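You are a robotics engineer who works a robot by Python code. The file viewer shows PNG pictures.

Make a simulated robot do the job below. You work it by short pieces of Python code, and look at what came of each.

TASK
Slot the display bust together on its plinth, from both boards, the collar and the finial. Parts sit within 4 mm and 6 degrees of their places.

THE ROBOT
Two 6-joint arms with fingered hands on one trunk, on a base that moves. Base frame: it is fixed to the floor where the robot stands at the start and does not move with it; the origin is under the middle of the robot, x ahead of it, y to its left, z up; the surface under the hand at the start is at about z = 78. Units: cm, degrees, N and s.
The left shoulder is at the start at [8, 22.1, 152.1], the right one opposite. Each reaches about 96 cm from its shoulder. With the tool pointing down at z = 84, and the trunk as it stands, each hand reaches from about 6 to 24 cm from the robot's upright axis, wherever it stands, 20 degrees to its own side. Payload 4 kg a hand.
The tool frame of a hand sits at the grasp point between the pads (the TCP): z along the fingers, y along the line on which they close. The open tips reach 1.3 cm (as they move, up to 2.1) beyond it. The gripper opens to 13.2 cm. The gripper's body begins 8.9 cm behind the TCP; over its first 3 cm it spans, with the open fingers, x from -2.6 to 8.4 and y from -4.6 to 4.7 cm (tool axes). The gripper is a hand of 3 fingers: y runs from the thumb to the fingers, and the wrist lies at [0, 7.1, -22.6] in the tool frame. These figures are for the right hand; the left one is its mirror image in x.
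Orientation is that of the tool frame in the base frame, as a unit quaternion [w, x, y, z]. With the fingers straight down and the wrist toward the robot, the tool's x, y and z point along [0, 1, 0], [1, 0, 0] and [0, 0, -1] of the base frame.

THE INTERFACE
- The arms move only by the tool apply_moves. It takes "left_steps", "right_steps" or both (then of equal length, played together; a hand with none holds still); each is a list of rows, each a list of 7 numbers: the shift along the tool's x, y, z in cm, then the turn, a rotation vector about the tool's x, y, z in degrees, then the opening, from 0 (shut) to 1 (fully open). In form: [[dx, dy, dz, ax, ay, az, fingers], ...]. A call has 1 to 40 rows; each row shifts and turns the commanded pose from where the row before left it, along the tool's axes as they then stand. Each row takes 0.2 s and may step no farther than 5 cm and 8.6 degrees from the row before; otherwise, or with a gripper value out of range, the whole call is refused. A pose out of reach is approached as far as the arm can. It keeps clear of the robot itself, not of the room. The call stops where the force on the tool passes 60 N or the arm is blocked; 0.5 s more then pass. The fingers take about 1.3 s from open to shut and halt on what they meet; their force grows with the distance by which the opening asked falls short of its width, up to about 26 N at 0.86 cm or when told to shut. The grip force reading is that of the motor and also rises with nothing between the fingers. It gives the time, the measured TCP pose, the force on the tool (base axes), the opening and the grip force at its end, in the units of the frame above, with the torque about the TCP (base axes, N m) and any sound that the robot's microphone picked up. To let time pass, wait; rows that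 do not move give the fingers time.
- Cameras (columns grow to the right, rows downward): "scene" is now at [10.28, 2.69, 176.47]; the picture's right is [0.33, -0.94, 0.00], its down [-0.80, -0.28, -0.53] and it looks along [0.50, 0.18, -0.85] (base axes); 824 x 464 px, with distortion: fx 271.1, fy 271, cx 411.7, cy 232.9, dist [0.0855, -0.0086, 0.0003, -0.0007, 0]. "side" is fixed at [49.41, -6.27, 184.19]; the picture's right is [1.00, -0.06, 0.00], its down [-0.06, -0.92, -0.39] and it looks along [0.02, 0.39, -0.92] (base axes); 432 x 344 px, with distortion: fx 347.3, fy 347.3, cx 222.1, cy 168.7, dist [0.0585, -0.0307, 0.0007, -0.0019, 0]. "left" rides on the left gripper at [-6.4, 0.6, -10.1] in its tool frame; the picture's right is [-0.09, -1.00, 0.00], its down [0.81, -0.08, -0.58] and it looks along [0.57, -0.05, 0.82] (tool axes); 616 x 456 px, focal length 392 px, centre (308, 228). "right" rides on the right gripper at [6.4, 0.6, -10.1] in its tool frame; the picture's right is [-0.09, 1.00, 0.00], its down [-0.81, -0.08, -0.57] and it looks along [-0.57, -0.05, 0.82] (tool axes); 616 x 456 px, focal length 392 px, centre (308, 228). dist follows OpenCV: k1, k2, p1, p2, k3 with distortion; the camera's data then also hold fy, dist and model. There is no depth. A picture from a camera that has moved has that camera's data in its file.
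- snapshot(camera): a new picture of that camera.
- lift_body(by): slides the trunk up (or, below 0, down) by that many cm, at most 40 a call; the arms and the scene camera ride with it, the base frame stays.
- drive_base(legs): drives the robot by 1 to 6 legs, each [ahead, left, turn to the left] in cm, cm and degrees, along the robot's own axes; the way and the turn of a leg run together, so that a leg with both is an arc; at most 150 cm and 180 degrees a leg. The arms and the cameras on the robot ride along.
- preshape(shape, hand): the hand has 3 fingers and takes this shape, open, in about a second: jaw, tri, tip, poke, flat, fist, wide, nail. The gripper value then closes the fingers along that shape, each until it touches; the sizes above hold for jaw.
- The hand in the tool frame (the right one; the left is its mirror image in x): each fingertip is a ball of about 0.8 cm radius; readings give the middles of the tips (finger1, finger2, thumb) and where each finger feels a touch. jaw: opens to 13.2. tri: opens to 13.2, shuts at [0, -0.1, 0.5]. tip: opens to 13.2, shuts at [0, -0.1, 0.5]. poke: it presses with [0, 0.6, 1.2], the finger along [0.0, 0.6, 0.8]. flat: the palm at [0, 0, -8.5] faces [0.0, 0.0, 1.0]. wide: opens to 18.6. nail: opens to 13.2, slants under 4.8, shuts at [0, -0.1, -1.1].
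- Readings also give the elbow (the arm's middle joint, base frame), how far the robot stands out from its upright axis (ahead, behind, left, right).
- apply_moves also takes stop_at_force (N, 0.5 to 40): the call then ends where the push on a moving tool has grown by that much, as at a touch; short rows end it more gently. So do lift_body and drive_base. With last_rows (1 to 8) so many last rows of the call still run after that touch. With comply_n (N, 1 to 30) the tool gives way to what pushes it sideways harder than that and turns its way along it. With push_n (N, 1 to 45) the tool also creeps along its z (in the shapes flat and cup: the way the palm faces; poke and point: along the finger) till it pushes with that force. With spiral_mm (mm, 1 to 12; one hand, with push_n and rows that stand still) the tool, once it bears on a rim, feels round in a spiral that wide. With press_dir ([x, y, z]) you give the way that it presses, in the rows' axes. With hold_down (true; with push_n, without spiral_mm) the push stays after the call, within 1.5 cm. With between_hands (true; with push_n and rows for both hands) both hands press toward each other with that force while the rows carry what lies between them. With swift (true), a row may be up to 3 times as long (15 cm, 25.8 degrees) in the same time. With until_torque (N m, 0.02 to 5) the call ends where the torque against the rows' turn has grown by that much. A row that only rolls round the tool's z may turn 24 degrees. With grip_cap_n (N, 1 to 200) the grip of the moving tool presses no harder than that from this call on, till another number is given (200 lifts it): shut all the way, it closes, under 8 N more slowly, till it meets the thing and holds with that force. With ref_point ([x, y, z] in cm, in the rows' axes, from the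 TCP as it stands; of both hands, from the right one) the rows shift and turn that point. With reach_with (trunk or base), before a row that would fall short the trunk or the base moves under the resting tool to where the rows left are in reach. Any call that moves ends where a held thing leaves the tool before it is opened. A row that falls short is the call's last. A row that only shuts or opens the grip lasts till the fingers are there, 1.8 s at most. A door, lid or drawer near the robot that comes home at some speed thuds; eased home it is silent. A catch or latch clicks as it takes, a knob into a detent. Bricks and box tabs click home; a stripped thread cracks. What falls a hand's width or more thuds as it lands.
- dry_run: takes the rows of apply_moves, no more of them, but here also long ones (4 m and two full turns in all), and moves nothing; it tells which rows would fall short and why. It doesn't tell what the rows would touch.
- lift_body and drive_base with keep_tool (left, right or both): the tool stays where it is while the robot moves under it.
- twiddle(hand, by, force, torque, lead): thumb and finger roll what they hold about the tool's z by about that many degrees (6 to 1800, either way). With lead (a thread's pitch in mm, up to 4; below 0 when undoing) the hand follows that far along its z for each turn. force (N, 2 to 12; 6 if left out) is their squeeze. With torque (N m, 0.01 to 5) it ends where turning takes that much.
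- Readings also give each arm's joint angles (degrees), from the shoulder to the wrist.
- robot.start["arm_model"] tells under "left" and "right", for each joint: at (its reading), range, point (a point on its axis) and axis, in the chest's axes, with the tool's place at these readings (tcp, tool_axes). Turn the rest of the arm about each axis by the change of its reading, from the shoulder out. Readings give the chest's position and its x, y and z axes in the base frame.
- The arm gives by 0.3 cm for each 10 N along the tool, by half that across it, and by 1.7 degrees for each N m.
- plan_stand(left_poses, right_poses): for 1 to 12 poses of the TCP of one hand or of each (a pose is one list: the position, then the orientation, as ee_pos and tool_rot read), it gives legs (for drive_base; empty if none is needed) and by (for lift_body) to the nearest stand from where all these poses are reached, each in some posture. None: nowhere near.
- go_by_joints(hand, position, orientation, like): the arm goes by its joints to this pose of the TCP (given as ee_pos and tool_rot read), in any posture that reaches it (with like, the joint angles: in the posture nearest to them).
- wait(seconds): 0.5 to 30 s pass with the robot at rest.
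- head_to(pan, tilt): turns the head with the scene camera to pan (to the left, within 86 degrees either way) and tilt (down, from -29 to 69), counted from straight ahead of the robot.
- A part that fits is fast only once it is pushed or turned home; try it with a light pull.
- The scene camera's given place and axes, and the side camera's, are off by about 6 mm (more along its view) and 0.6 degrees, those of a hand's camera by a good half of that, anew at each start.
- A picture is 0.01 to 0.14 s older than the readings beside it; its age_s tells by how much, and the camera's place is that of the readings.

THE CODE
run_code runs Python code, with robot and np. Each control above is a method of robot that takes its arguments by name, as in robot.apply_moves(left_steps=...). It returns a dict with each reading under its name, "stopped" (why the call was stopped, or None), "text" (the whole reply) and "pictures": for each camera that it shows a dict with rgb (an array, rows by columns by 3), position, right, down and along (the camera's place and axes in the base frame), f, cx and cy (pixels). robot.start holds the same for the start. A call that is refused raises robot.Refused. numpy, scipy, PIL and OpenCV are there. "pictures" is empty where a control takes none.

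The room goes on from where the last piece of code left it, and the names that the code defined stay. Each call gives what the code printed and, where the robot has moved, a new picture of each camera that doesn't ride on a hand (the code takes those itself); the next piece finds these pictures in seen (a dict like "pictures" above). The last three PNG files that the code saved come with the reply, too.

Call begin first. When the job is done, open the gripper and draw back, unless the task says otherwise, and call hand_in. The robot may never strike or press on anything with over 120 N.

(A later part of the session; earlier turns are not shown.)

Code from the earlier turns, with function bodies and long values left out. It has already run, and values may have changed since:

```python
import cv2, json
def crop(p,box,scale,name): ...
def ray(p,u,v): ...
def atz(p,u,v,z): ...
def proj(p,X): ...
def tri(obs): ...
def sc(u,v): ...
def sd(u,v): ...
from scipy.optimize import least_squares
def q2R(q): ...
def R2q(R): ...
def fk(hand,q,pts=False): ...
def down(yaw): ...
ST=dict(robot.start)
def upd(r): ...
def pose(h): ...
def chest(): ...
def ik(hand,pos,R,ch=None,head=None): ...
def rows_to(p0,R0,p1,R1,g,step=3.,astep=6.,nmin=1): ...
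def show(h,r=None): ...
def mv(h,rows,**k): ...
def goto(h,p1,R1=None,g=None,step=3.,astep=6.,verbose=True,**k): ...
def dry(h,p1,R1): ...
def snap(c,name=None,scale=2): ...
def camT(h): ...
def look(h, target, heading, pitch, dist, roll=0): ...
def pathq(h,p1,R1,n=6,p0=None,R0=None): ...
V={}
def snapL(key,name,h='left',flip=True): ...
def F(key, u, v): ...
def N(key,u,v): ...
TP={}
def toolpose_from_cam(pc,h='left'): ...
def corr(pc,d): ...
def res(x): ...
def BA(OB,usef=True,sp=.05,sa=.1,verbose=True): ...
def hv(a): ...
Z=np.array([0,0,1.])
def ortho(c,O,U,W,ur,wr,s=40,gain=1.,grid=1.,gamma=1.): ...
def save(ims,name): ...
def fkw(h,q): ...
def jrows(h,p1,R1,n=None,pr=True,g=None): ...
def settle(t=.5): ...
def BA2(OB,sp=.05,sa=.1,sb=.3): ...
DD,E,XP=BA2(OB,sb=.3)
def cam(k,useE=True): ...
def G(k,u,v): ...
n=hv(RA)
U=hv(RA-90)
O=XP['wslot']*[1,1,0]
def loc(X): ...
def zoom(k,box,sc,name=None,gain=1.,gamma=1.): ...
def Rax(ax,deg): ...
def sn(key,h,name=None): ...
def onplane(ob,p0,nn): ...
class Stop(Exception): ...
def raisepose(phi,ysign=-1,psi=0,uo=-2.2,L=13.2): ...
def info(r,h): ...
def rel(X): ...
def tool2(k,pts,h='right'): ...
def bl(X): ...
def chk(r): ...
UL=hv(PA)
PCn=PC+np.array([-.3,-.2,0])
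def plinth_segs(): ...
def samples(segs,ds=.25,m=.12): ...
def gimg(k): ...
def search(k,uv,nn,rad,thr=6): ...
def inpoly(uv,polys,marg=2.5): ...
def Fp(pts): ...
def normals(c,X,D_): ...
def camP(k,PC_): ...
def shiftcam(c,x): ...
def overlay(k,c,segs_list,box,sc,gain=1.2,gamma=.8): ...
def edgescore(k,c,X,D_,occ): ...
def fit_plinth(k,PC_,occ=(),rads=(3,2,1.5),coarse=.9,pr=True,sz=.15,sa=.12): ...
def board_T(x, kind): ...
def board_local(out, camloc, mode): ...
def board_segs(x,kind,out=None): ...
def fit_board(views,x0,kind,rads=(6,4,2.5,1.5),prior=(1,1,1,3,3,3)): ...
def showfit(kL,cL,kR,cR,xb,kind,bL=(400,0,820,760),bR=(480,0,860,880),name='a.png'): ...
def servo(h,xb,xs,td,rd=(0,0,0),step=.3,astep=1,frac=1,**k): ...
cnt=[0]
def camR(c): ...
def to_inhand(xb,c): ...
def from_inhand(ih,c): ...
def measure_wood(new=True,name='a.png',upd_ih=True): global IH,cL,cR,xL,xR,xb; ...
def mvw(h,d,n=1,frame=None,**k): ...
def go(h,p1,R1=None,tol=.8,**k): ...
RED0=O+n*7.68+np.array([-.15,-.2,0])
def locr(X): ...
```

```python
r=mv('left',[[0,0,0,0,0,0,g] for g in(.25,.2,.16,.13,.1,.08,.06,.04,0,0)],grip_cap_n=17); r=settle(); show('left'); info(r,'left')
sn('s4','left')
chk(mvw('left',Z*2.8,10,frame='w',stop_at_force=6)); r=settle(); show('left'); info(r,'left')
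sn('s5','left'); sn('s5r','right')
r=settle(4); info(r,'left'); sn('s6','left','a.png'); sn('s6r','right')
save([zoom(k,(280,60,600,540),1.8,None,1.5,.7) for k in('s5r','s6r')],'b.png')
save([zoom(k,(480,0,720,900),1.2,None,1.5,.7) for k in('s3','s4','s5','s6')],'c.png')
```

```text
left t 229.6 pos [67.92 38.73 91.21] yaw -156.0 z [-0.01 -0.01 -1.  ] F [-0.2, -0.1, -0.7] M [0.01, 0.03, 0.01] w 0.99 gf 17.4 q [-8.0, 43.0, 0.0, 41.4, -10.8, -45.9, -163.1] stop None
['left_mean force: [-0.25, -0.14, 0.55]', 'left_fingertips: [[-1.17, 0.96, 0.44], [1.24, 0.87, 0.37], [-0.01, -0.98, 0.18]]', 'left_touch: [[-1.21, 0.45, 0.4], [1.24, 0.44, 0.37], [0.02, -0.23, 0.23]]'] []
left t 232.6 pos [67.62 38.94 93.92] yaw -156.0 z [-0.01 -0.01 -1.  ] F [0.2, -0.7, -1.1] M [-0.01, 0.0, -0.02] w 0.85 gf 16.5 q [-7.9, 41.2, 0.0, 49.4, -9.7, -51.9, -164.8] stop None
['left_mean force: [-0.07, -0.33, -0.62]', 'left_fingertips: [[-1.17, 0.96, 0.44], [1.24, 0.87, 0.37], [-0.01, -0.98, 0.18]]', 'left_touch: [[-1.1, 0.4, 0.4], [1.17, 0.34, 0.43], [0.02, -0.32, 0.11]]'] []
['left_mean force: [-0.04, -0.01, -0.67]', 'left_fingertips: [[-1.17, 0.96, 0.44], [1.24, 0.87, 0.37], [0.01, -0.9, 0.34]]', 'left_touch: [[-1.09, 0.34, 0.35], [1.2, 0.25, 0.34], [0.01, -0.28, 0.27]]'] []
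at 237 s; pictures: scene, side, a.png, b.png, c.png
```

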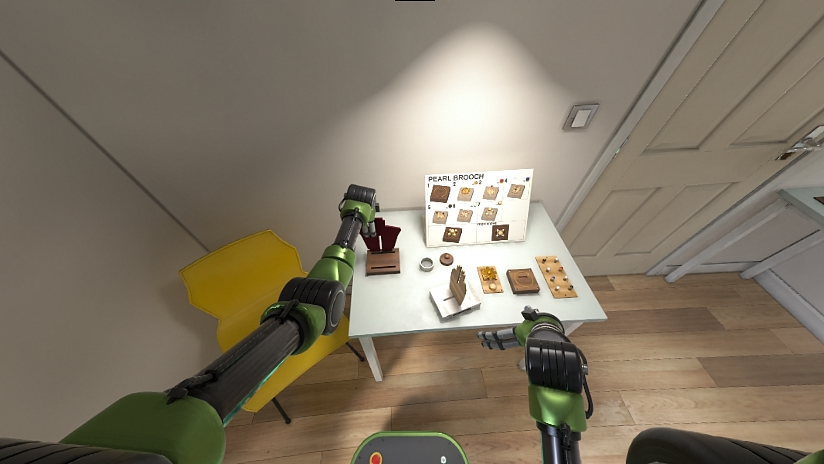

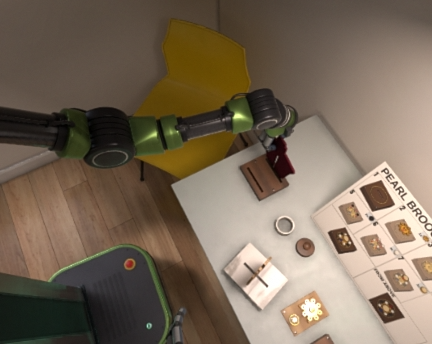

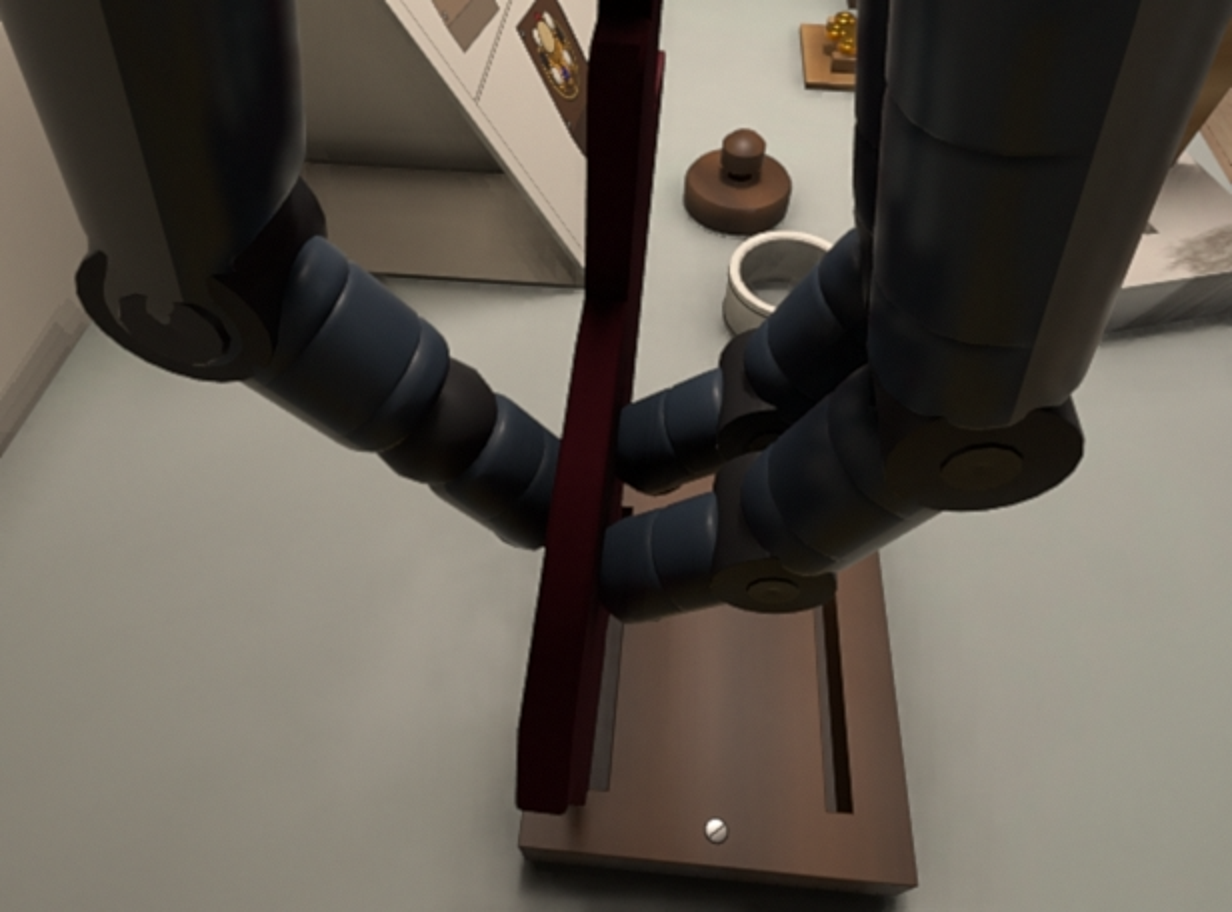

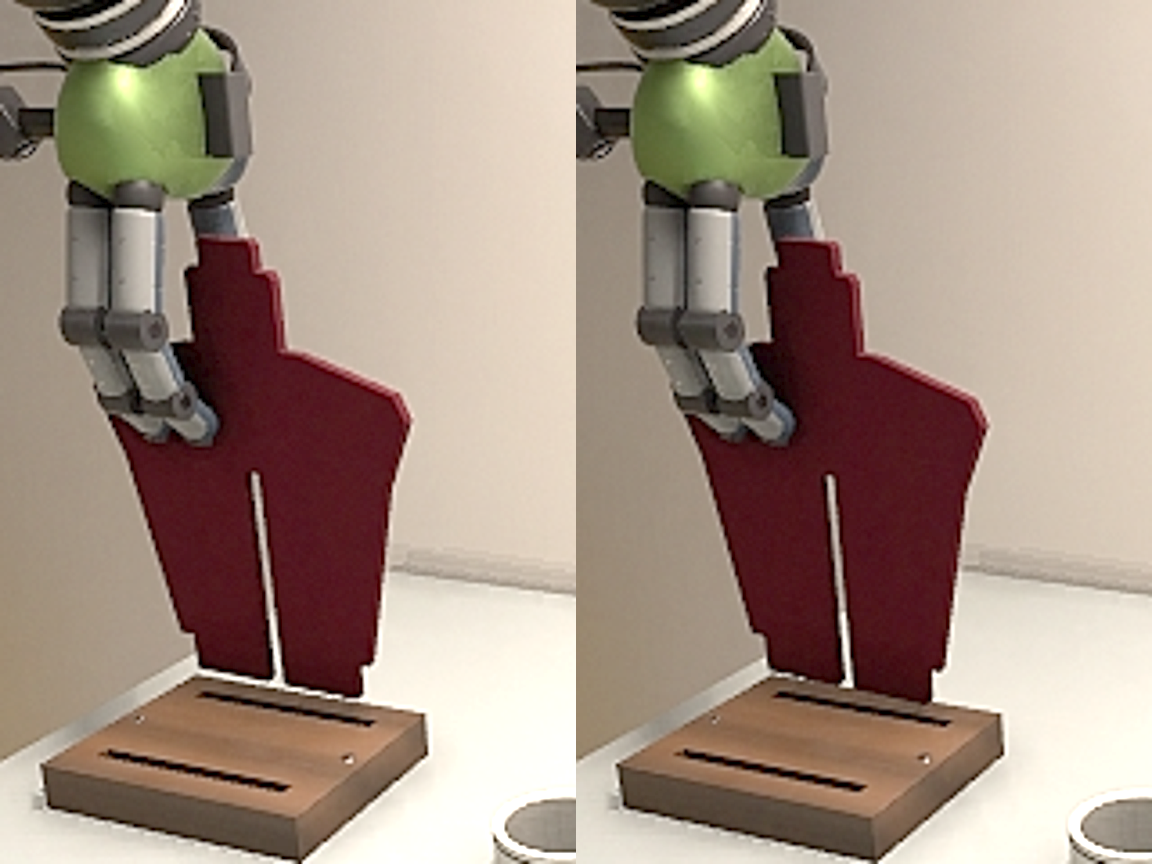

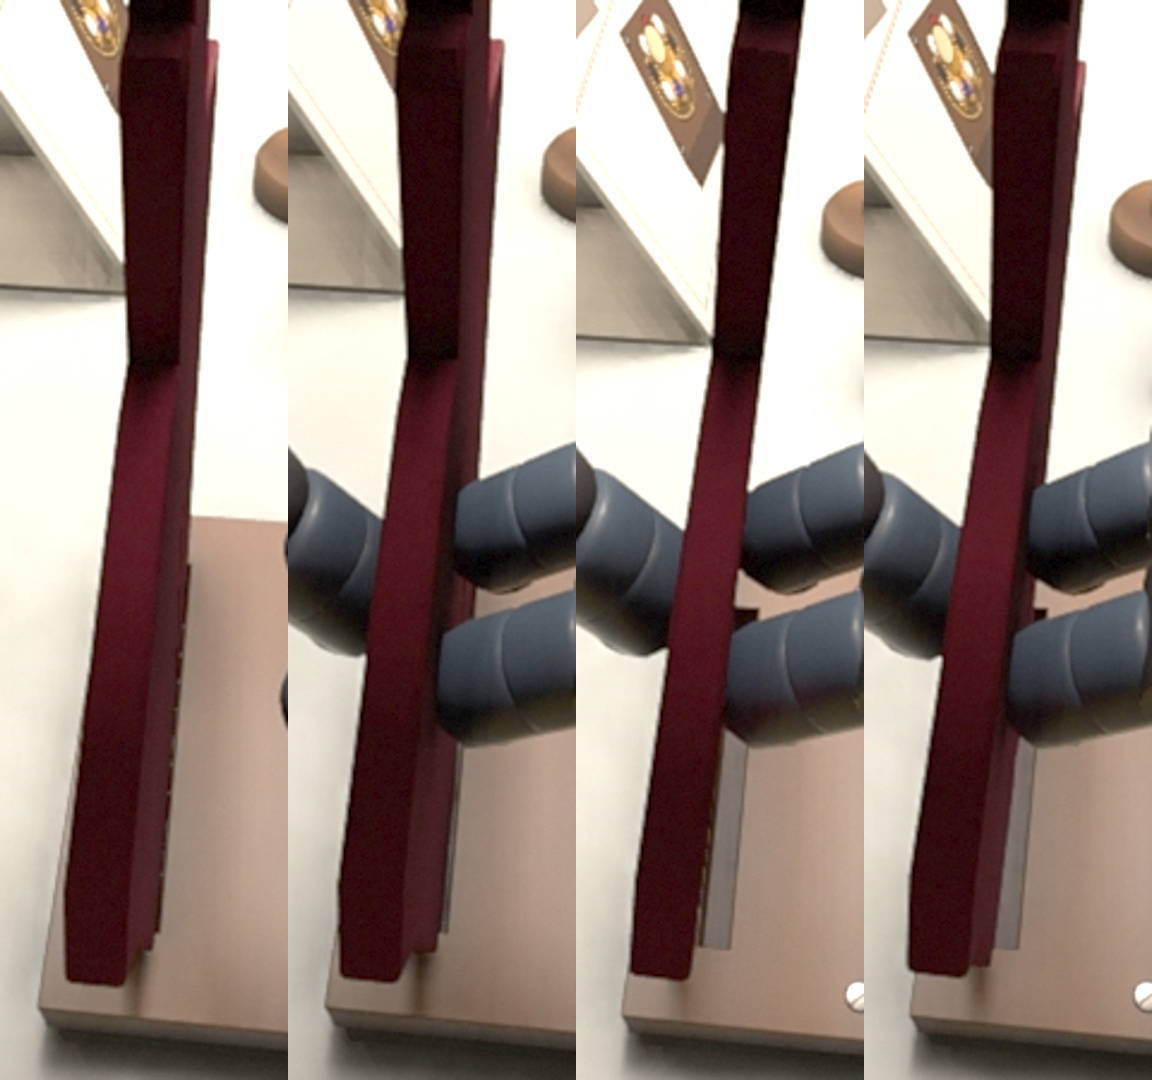

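```python
ks=[]
for i in range(5):
    r=settle(1.2); sn('t%d'%i,'left'); sn('t%dr'%i,'right'); ks.append('t%d'%i); print(ST['time_s'],ST['left_width'],ST['left_finger_force'],ST['left_fingertips'])
save([zoom(k,(500,0,690,860),1.2,None,1.5,.7) for k in['s6']+ks],'c.png')
RED_h=[(0,10.1),(.34,10.1),(.34,.2),(.54,0),(4.3,0),(4.42,.12),(4.42,1.72),(5.08,1.72),(6.75,10.2),(7.95,13.25),(7.55,14.2),(3.2,15.6),(2.22,15.6),(2.22,18.5),(2.02,18.7),(1.4,18.7),(1.4,19.7),(1.2,19.9),(0,19.9)]
RED=RED_h+[(-a,s) for a,s in RED_h[::-1]][1:-1]
for k in['s4','s5','s6']+ks:
    im=V[k]['rgb'][::-1,::-1].astype(float); m=(im[...,1]<45)&(im[...,0]>1.5*im[...,1])
    print(k,'near end row',np.where(m[380:430,255:300].sum(1)>12)[0].max()+380,'cols@15',np.where(m[15,270:350])[0][[0,-1]]+270,'cols@390',np.where(m[390,250:320])[0][[0,-1]]+250)
```

```text
237.8 0.69 16.9 [[-1.17, 0.96, 0.44], [1.24, 0.87, 0.37], [0.01, -0.9, 0.34]]
239.0 0.69 17.2 [[-1.17, 0.96, 0.44], [1.24, 0.87, 0.37], [0.01, -0.9, 0.34]]
240.2 0.73 16.7 [[-1.17, 0.96, 0.44], [1.24, 0.87, 0.37], [-0.08, -0.92, 0.11]]
241.4 0.73 17.3 [[-1.17, 0.96, 0.44], [1.24, 0.87, 0.37], [-0.08, -0.92, 0.11]]
242.6 0.73 16.7 [[-1.17, 0.96, 0.44], [1.24, 0.87, 0.37], [-0.08, -0.92, 0.11]]
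s4 near end row 408 cols@15 [287 323] cols@390 [261 301]
s5 near end row 406 cols@15 [306 332] cols@390 [264 292]
s6 near end row 405 cols@15 [298 328] cols@390 [259 294]
t0 near end row 405 cols@15 [298 328] cols@390 [259 294]
t1 near end row 405 cols@15 [298 328] cols@390 [259 294]
t2 near end row 405 cols@15 [302 331] cols@390 [260 292]
t3 near end row 405 cols@15 [302 331] cols@390 [260 292]
t4 near end row 405 cols@15 [302 331] cols@390 [260 292]
at 243 s; pictures: scene, side, c.png
```

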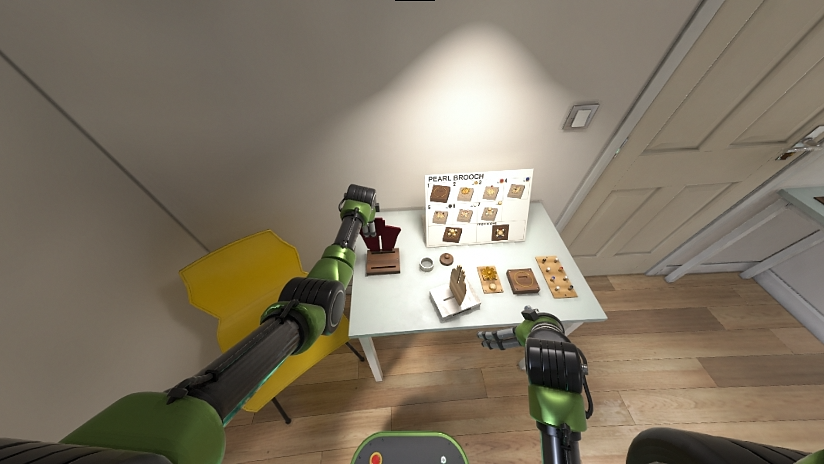

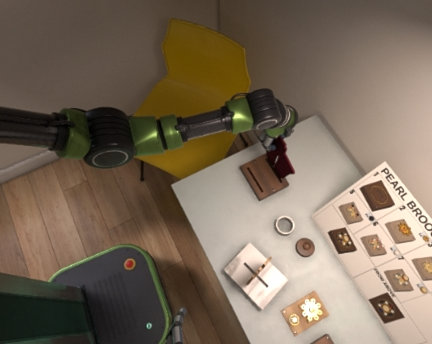

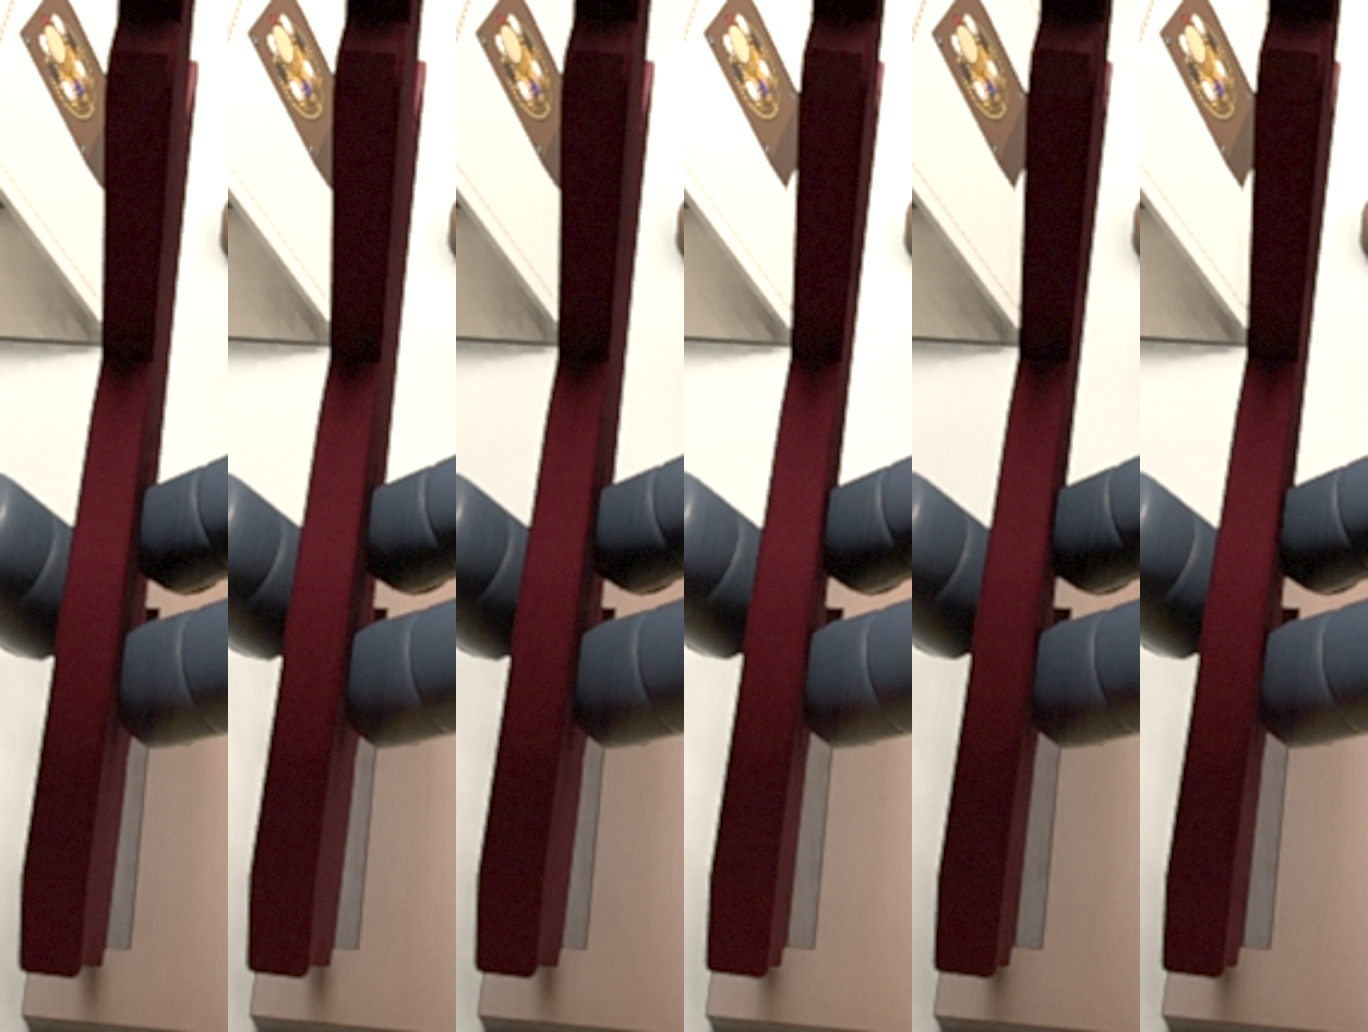

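```python
p,R=pose('left')
go('left',p+Z*1.6,step=.5)
go('left',[54,31,95.7],down(212),step=.7,astep=1.5)
go('left',[53,24,114.],down(221.3),step=.7,astep=1.5)
go('left',PCn*[1,1,0]-UL*3.6+Z*114,down(221.3),step=.7); r=settle(); info(r,'left')
sn('u1L','left','a.png'); sn('u1R','right','b.png')
```

```text
left t 243.7 pos [67.74 39.01 95.84] yaw -156.2 z [-0. -0. -1.] F [-0.7, 0.0, 0.6] M [0.03, 0.01, -0.02] w 0.73 gf 17.0 q [-7.8, 40.8, 0.0, 53.1, -9.3, -55.1, -165.5] stop None
left t 248.9 pos [53.92 30.85 95.53] yaw -147.6 z [-0. -0. -1.] F [-0.1, 0.2, -1.4] M [0.01, -0.04, -0.02] w 0.73 gf 17.1 q [-15.1, 15.6, 0.0, 93.3, -18.1, -73.0, -152.6] stop None
left t 255.3 pos [ 53.03  23.75 114.17] yaw -138.7 z [-0. -0. -1.] F [-0.7, 0.2, -0.9] M [0.02, 0.02, -0.04] w 0.73 gf 16.3 q [-24.7, 27.7, 0.0, 109.1, -28.5, -104.7, -149.3] stop None
left t 261.8 pos [ 57.12   6.61 113.67] yaw -138.8 z [ 0.  0. -1.] F [0.0, 0.2, -2.3] M [-0.01, 0.03, 0.01] w 0.73 gf 17.0 q [-42.6, 37.3, 0.0, 90.7, -36.8, -104.1, -132.9] stop None
['left_mean force: [-0.29, 0.11, -1.06]', 'left_fingertips: [[-1.17, 0.96, 0.44], [1.24, 0.87, 0.37], [-0.08, -0.92, 0.11]]', 'left_touch: [[-1.11, 0.31, 0.37], [1.12, 0.33, 0.41], [0.03, -0.28, 0.24]]'] []
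at 262 s; pictures: scene, side, a.png, b.png
```

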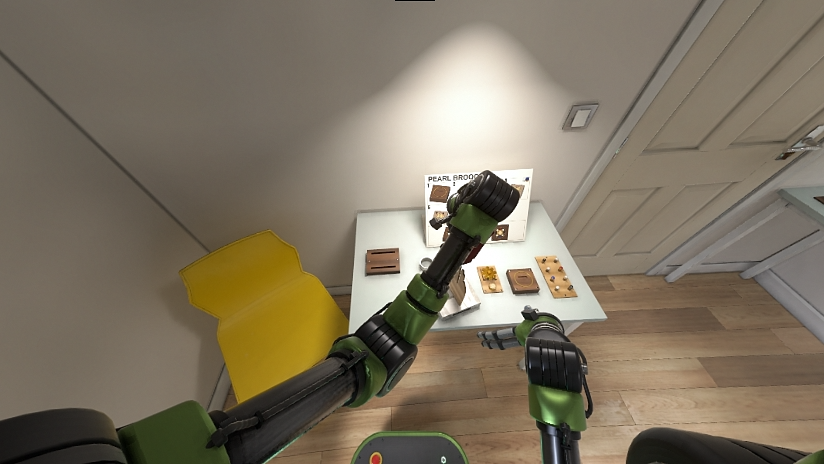

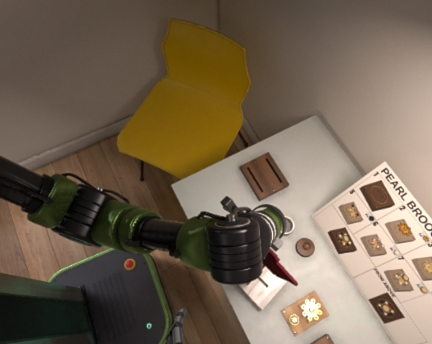

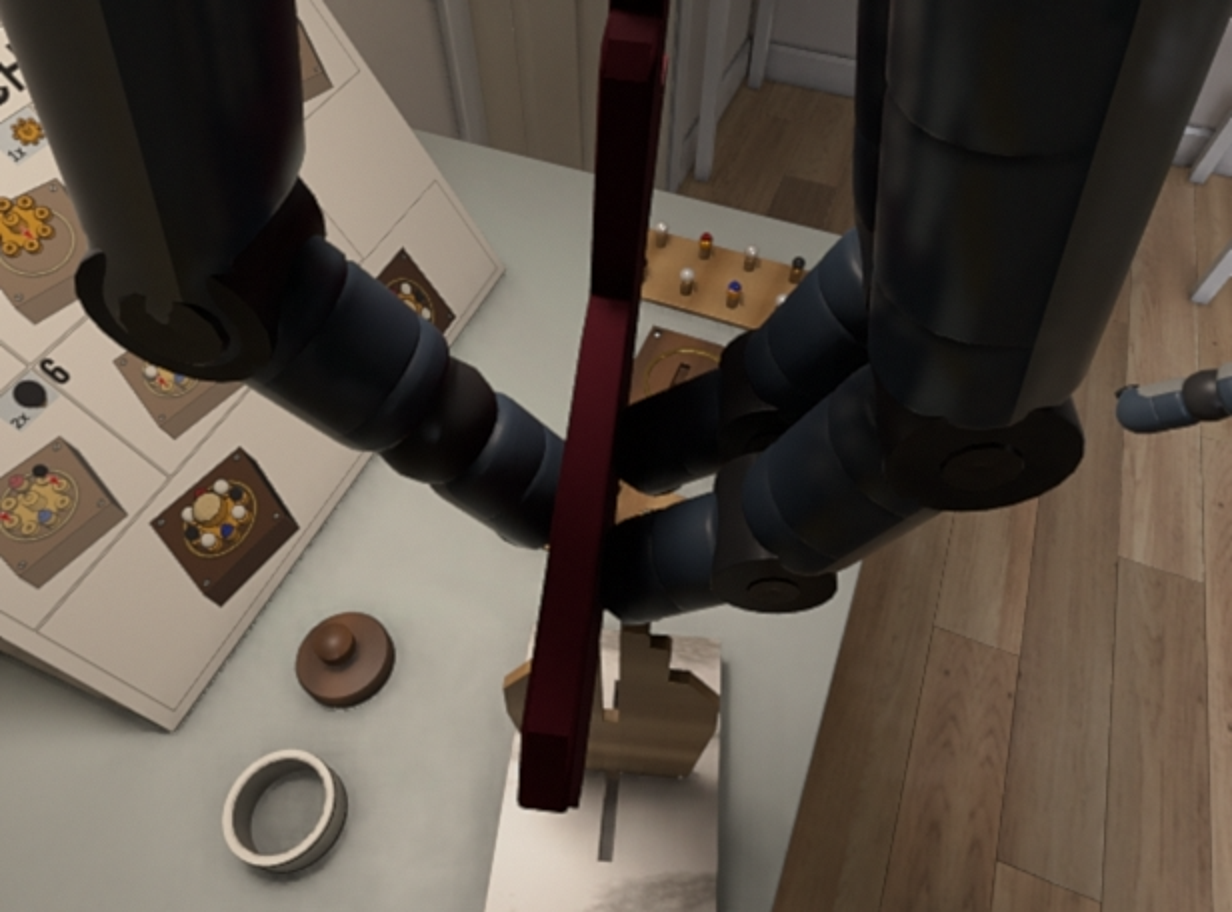

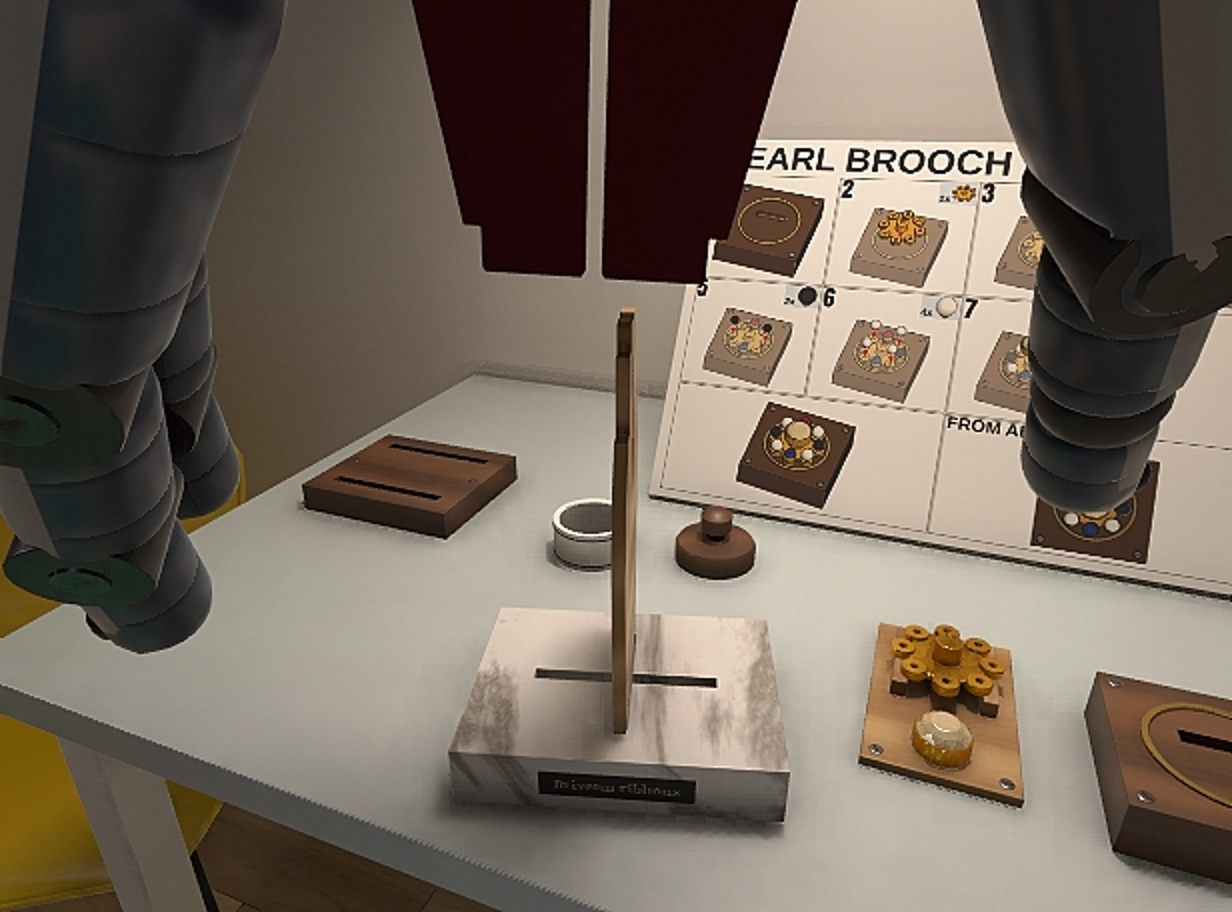

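```python
# refine the wood outline's top part, and its seated pose
half=[(0,0),(3.33,0),(3.45,.12),(3.45,1.72),(3.95,1.72),(4.53,10.1),(4.4,13.1),(3.0,15.58),(2.22,15.58),(2.22,18.5),(2.02,18.7),(1.41,18.7),(1.41,19.7),(1.21,19.9),(.54,19.9),(.34,19.7),(.34,10.08),(0,10.08)]
WOOD=half+[(-a,s) for a,s in half[::-1]][1:-1]
def hull(c,X): return cv2.convexHull(proj(c,X).astype(np.float32)).reshape(-1,2).tolist()
def bpts(x,kind,lo=0):
    X=np.array([a for a,b in board_segs(np.array(x,float),kind)]); X[:,2]=np.maximum(X[:,2],lo); return X
XW=np.array([0,0.03,-1.72,0,0,0.])
c1,x1=fit_plinth('n1',PCn,[hull(camP('n1',PCn),bpts(XW,'wood'))],sa=.06,coarse=.3)
c2,x2=fit_plinth('u1R',PCn,[hull(camP('u1R',PCn),bpts(XW,'wood'))],sa=.06,coarse=.7)
c3,x3=fit_plinth('n1r',PCn,[hull(camP('n1r',PCn),bpts(XW,'wood')),Fp([(260,400),(520,400),(520,625),(260,625)])],sa=.06,coarse=.7)
XW=fit_board([('n1',c1,'face',[],lambda X:X[:,2]>1.9),('u1R',c2,'edge',[],lambda X:(X[:,0]<-1.3)&(X[:,2]>1.9)),('n1r',c3,'edge',[],lambda X:(X[:,0]<-1.3)&(X[:,2]>1.9))],XW,'wood',rads=(3,2,1.5),prior=(.1,.1,.1,1,1,1))
FINGL=[Fp([(0,0),(305,0),(330,230),(565,430),(550,550),(430,500),(80,330)]),Fp([(855,0),(1232,0),(1090,500),(830,615),(600,625),(615,400),(855,230)])]
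def fit_cam(k,xs0,segs_vis,rads=(4,3,2,1.5),sa=.08):
    c0=camP(k,PCn); x=np.array(xs0,float)
    for rad in rads:
        c=shiftcam(c0,x); XX=[];TT=[];NN=[]
        for segs,occ in segs_vis(c):
            X,D_=samples(segs); uv,nn=normals(c,X,D_); tg,ok=search(k,uv,nn,rad); ok&=~inpoly(uv,occ); XX.append(X[ok]);TT.append(tg[ok]);NN.append(nn[ok])
        X,tg,nn=map(np.concatenate,(XX,TT,NN))
        f=lambda x: np.r_[((proj(shiftcam(c0,x),X)-tg)*nn).sum(1)/.8,x[:3]/np.array([.5,.5,.15]),x[3:]/np.array([sa,sa,.15])]
        x=least_squares(f,x,loss='cauchy' if rad<3.5 else 'soft_l1').x
    print(k,'cam shift',x,'n',[len(a) for a in XX],'med',np.median(np.abs(f(x)[:-6])*.8).round(2))
    return shiftcam(c0,x),x
def wood_sil(c,mode='face'):
    R,t=board_T(XW,'wood'); return [(R@a+t,R@b+t) for a,b in board_local(WOOD,R.T@(c['position']-t),mode) if min(a[2],b[2])>1.7]
redocc=[Fp([(605,0),(672,0),(578,812),(518,812),(560,450)])]
def visL(c): return [(plinth_segs(),FINGL+redocc+[hull(c,bpts(XW,'wood'))]),(wood_sil(c),FINGL+redocc)]
cR,xR=c2,x2
best=None
for dv in(-.4,-.2,0,.2,.4):
  for du in(-.3,0,.3):
    c=shiftcam(camP('u1L',PCn),np.array([du,dv,0,0,0,0])); s=0
    for segs,occ in visL(c):
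        X,D_=samples(segs); m=~inpoly(proj(c,X),occ); s+=edgescore('u1L',c,X[m],D_[m],occ).mean()
    if best is None or s>best[0]: best=(s,du,dv)
cL,xL=fit_cam('u1L',[best[1],best[2],0,0,0,0],visL)
x0=np.array([-1.1,.3,19.8,1.5,2,0])
xr=fit_board([('u1R',cR,'face',[],None)],x0,'red',rads=(8,5,3,2),prior=(1,.2,1,.3,3,.3))
def showfit2(kL,kR,xr,bL=(460,0,780,912),bR=(380,0,840,800),name='a.png'):
    L=[(plinth_segs(),(255,0,0)),(board_segs(XW,'wood'),(0,255,255)),(board_segs(xr,'red'),(0,255,0))]
    a=overlay(kL,cL,L,bL,1.4,1.4,.7);b=overlay(kR,cR,L,bR,1.6,1.3,.7)
    H=max(len(a),len(b)); save([np.pad(i,((0,H-len(i)),(0,0),(0,0))) for i in(a,b)],name)
showfit2('u1L','u1R',xr)
```

```text
n1 plinth shift [ 0.02  0.04 -0.08  0.   -0.01  0.  ] n 162 med 0.12
u1R plinth shift [-0.25 -0.21 -0.12 -0.2   0.01 -0.09] n 273 med 0.16
n1r plinth shift [-0.17 -0.52 -0.19 -0.01  0.    0.1 ] n 236 med 0.21
wood pose [ 0.08  0.07 -1.76  0.08 -0.24 -0.61] n/med [(231, np.float64(0.34)), (150, np.float64(0.24)), (148, np.float64(0.31))]
u1L cam shift [-0.31 -0.13 -0.08  0.22  0.05 -0.08] n [111, 171] med 0.27
red pose [-1.39  0.24 19.85  1.49  2.36 -0.29] n/med [(179, np.float64(0.18))]
at 262 s; pictures: a.png
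```

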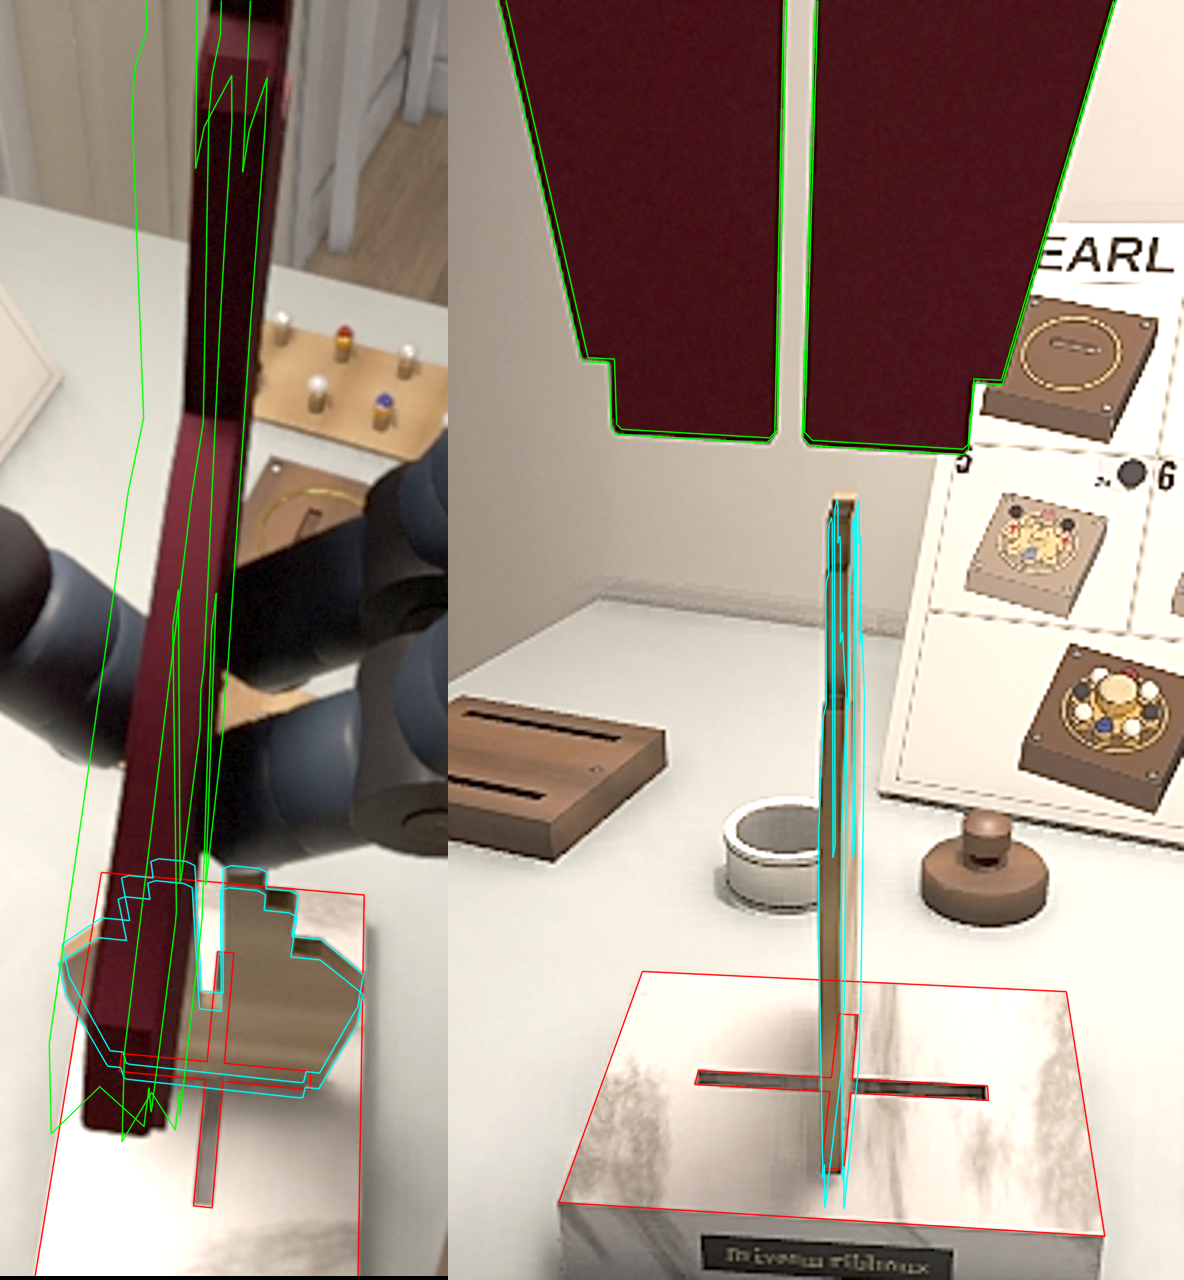

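```python
pts=[((-2.22,.28,15.6),(591,296)),((-2.22,-.28,15.6),(631,299)),((-7.55,.28,14.2),(524,732)),((-7.55,-.28,14.2),(570,736)),((-7.95,.28,13.25),(520,803)),((-7.95,-.28,13.25),(566,808)),((-2.22,.28,18.5),(604,40)),((-2.22,-.28,18.5),(655,42))]
def f(x):
    R,t=board_T(x,'red'); r=(proj(cL,np.array([a for a,b in pts])@R.T+t)-np.array(Fp([b for a,b in pts])))
    return np.r_[(r*[1,.3]).ravel(),(x-xr)/np.array([.03,1,.05,3,.1,3])]
s=least_squares(f,xr); print(s.x,s.fun.round(1))
xr=fit_board([('u1R',cR,'face',[],None),('u1L',cL,'edge',[],lambda X:(X[:,0]<-1.3)&(X[:,2]>13))],s.x,'red',rads=(3,2,1.5))
showfit2('u1L','u1R',xr)
```

```text
[-1.35  0.42 20.02  3.52  2.53 -0.84] [ 0.2  1.5 -1.3  1.1  1.8 -0.3 -2.4 -0.8  1.6  0.4 -1.   0.2  1.6 -3.1
 -0.6 -3.7  1.5  0.2  3.4  0.7  1.7 -0.2]
red pose [-1.41  0.39 19.83  3.38  2.53 -0.83] n/med [(180, np.float64(0.25)), (76, np.float64(0.49))]
at 262 s; pictures: a.png
```

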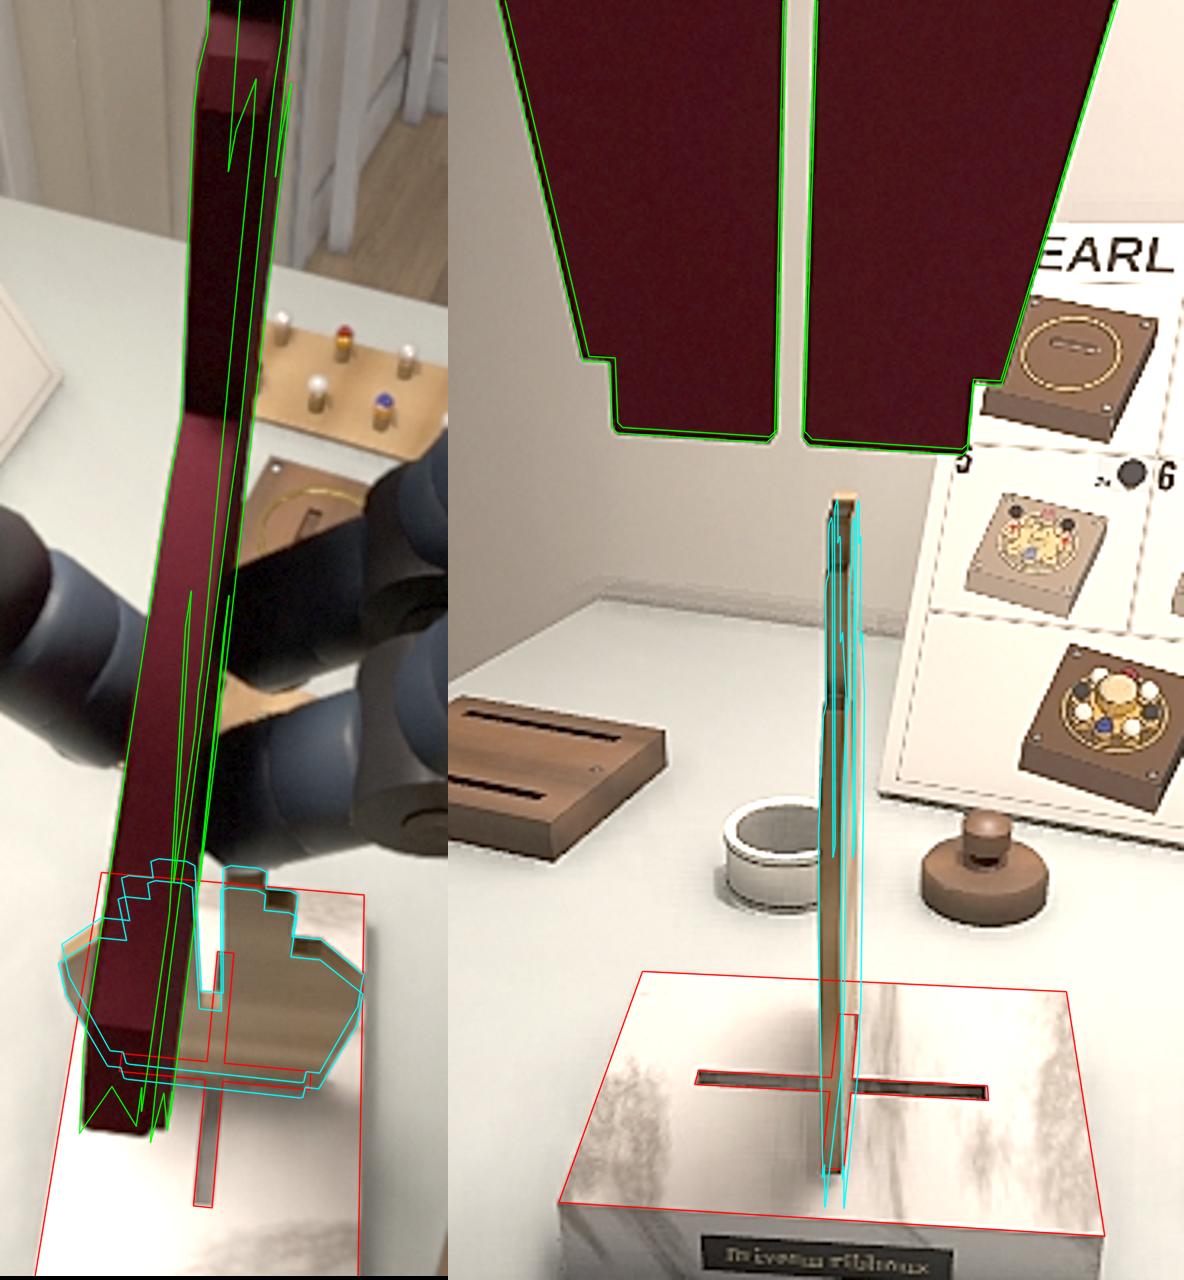

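```python
IHr=to_inhand(xr,cL)
def measure_red(name='a.png',new=True,refit_wood=False):
    global cL,cR,xL,xR,xr,IHr,XW
    if new: cnt[0]+=1
    kL,kR='u%dL'%cnt[0],'u%dR'%cnt[0]
    if new: sn(kL,'left'); sn(kR,'right')
    def visL(c):
        ro=[hull(c,bpts(from_inhand(IHr,c),'red',-2))]+redocc
        return [(plinth_segs(),FINGL+ro+[hull(c,bpts(XW,'wood'))]),(wood_sil(c),FINGL+ro)]
    best=None; c0=camP(kL,PCn); c=shiftcam(c0,xL); vis=[]
    for segs,occ in visL(c):
        X,D_=samples(segs); m=~inpoly(proj(c,X),occ); vis.append((X[m],D_[m]))
    for dv in np.arange(-.45,.46,.075):
      for du in np.arange(-.45,.46,.15):
        xs=np.r_[xL[:2]+[du,dv],xL[2:]]; c=shiftcam(c0,xs); s=sum(edgescore(kL,c,X,D_,None).sum() for X,D_ in vis)
        if best is None or s>best[0]: best=(s,xs)
    cL,xL=fit_cam(kL,best[1],visL,rads=(3,2,1.5))
    x0=from_inhand(IHr,cL); print('predicted',x0)
    ro=hull(shiftcam(camP(kR,PCn),xR),bpts(x0,'red')); wo=hull(shiftcam(camP(kR,PCn),xR),bpts(XW,'wood'))
    cR,xR=fit_cam(kR,xR,lambda c:[(plinth_segs(),[ro,wo])],rads=(3,2,1.5),sa=.06)
    p,R=TP[kR]['left']; fing=hull(cam(kR),p+np.array([[x,y,z] for x in(-2.5,2.5) for y,z in((1,1.5),(5,-3),(5,-9),(0,-9))])@R.T)
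    lo=max(0,-x0[2]+.15)
    xr=fit_board([(kR,cR,'face',[wo,fing],lambda X:X[:,2]>=lo),(kL,cL,'edge',[],lambda X:(X[:,0]<-1.3)&(X[:,2]>13))],x0,'red',rads=(6,4,3,2,1.5))
    IHr=to_inhand(xr,cL); showfit2(kL,kR,xr,name=name)
    R,t=board_T(xr,'red'); Rw,tw=board_T(XW,'wood')
    for nm,wl in(('wood top',19.9),('wood slot end',10.08)):
        P_=Rw@[0,0,wl]+tw; print(' ',nm,'in red frame (a,t,s)',R.T@(P_-t))
    print('  red foot - wood plane u',(Rw.T@(t-tw))[1]*-1)
    return xr
servo('left',xr,xL,np.array([0.0,0.04,18.9]),step=.15,astep=.5)
measure_red();
```

```text
left t 265.3 pos [ 58.05   6.18 112.59] yaw -137.8 z [-0.01 -0.07 -1.  ] F [-0.4, 0.3, -1.3] M [0.0, 0.05, -0.02] w 0.73 gf 16.6 q [-41.0, 37.8, 0.0, 88.5, -32.4, -103.1, -129.8] stop None
  miss [ 0.08  0.06 -0.02]
u7L cam shift [-0.17 -0.07 -0.12  0.11 -0.04 -0.14] n [97, 174] med 0.27
predicted [ 0.1   0.24 18.93 -0.01  0.03 -0.12]
u7R cam shift [-0.24 -0.19 -0.13 -0.2   0.01 -0.1 ] n [249] med 0.14
red pose [ 0.05  0.16 18.96 -0.21  0.01 -0.29] n/med [(196, np.float64(0.22)), (72, np.float64(0.43))]
  wood top in red frame (a,t,s) [-0.05 -0.11 -0.81]
  wood slot end in red frame (a,t,s) [ -0.01  -0.06 -10.63]
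  red foot - wood plane u 0.05321556428425227
at 265 s; pictures: scene, side, a.png
```

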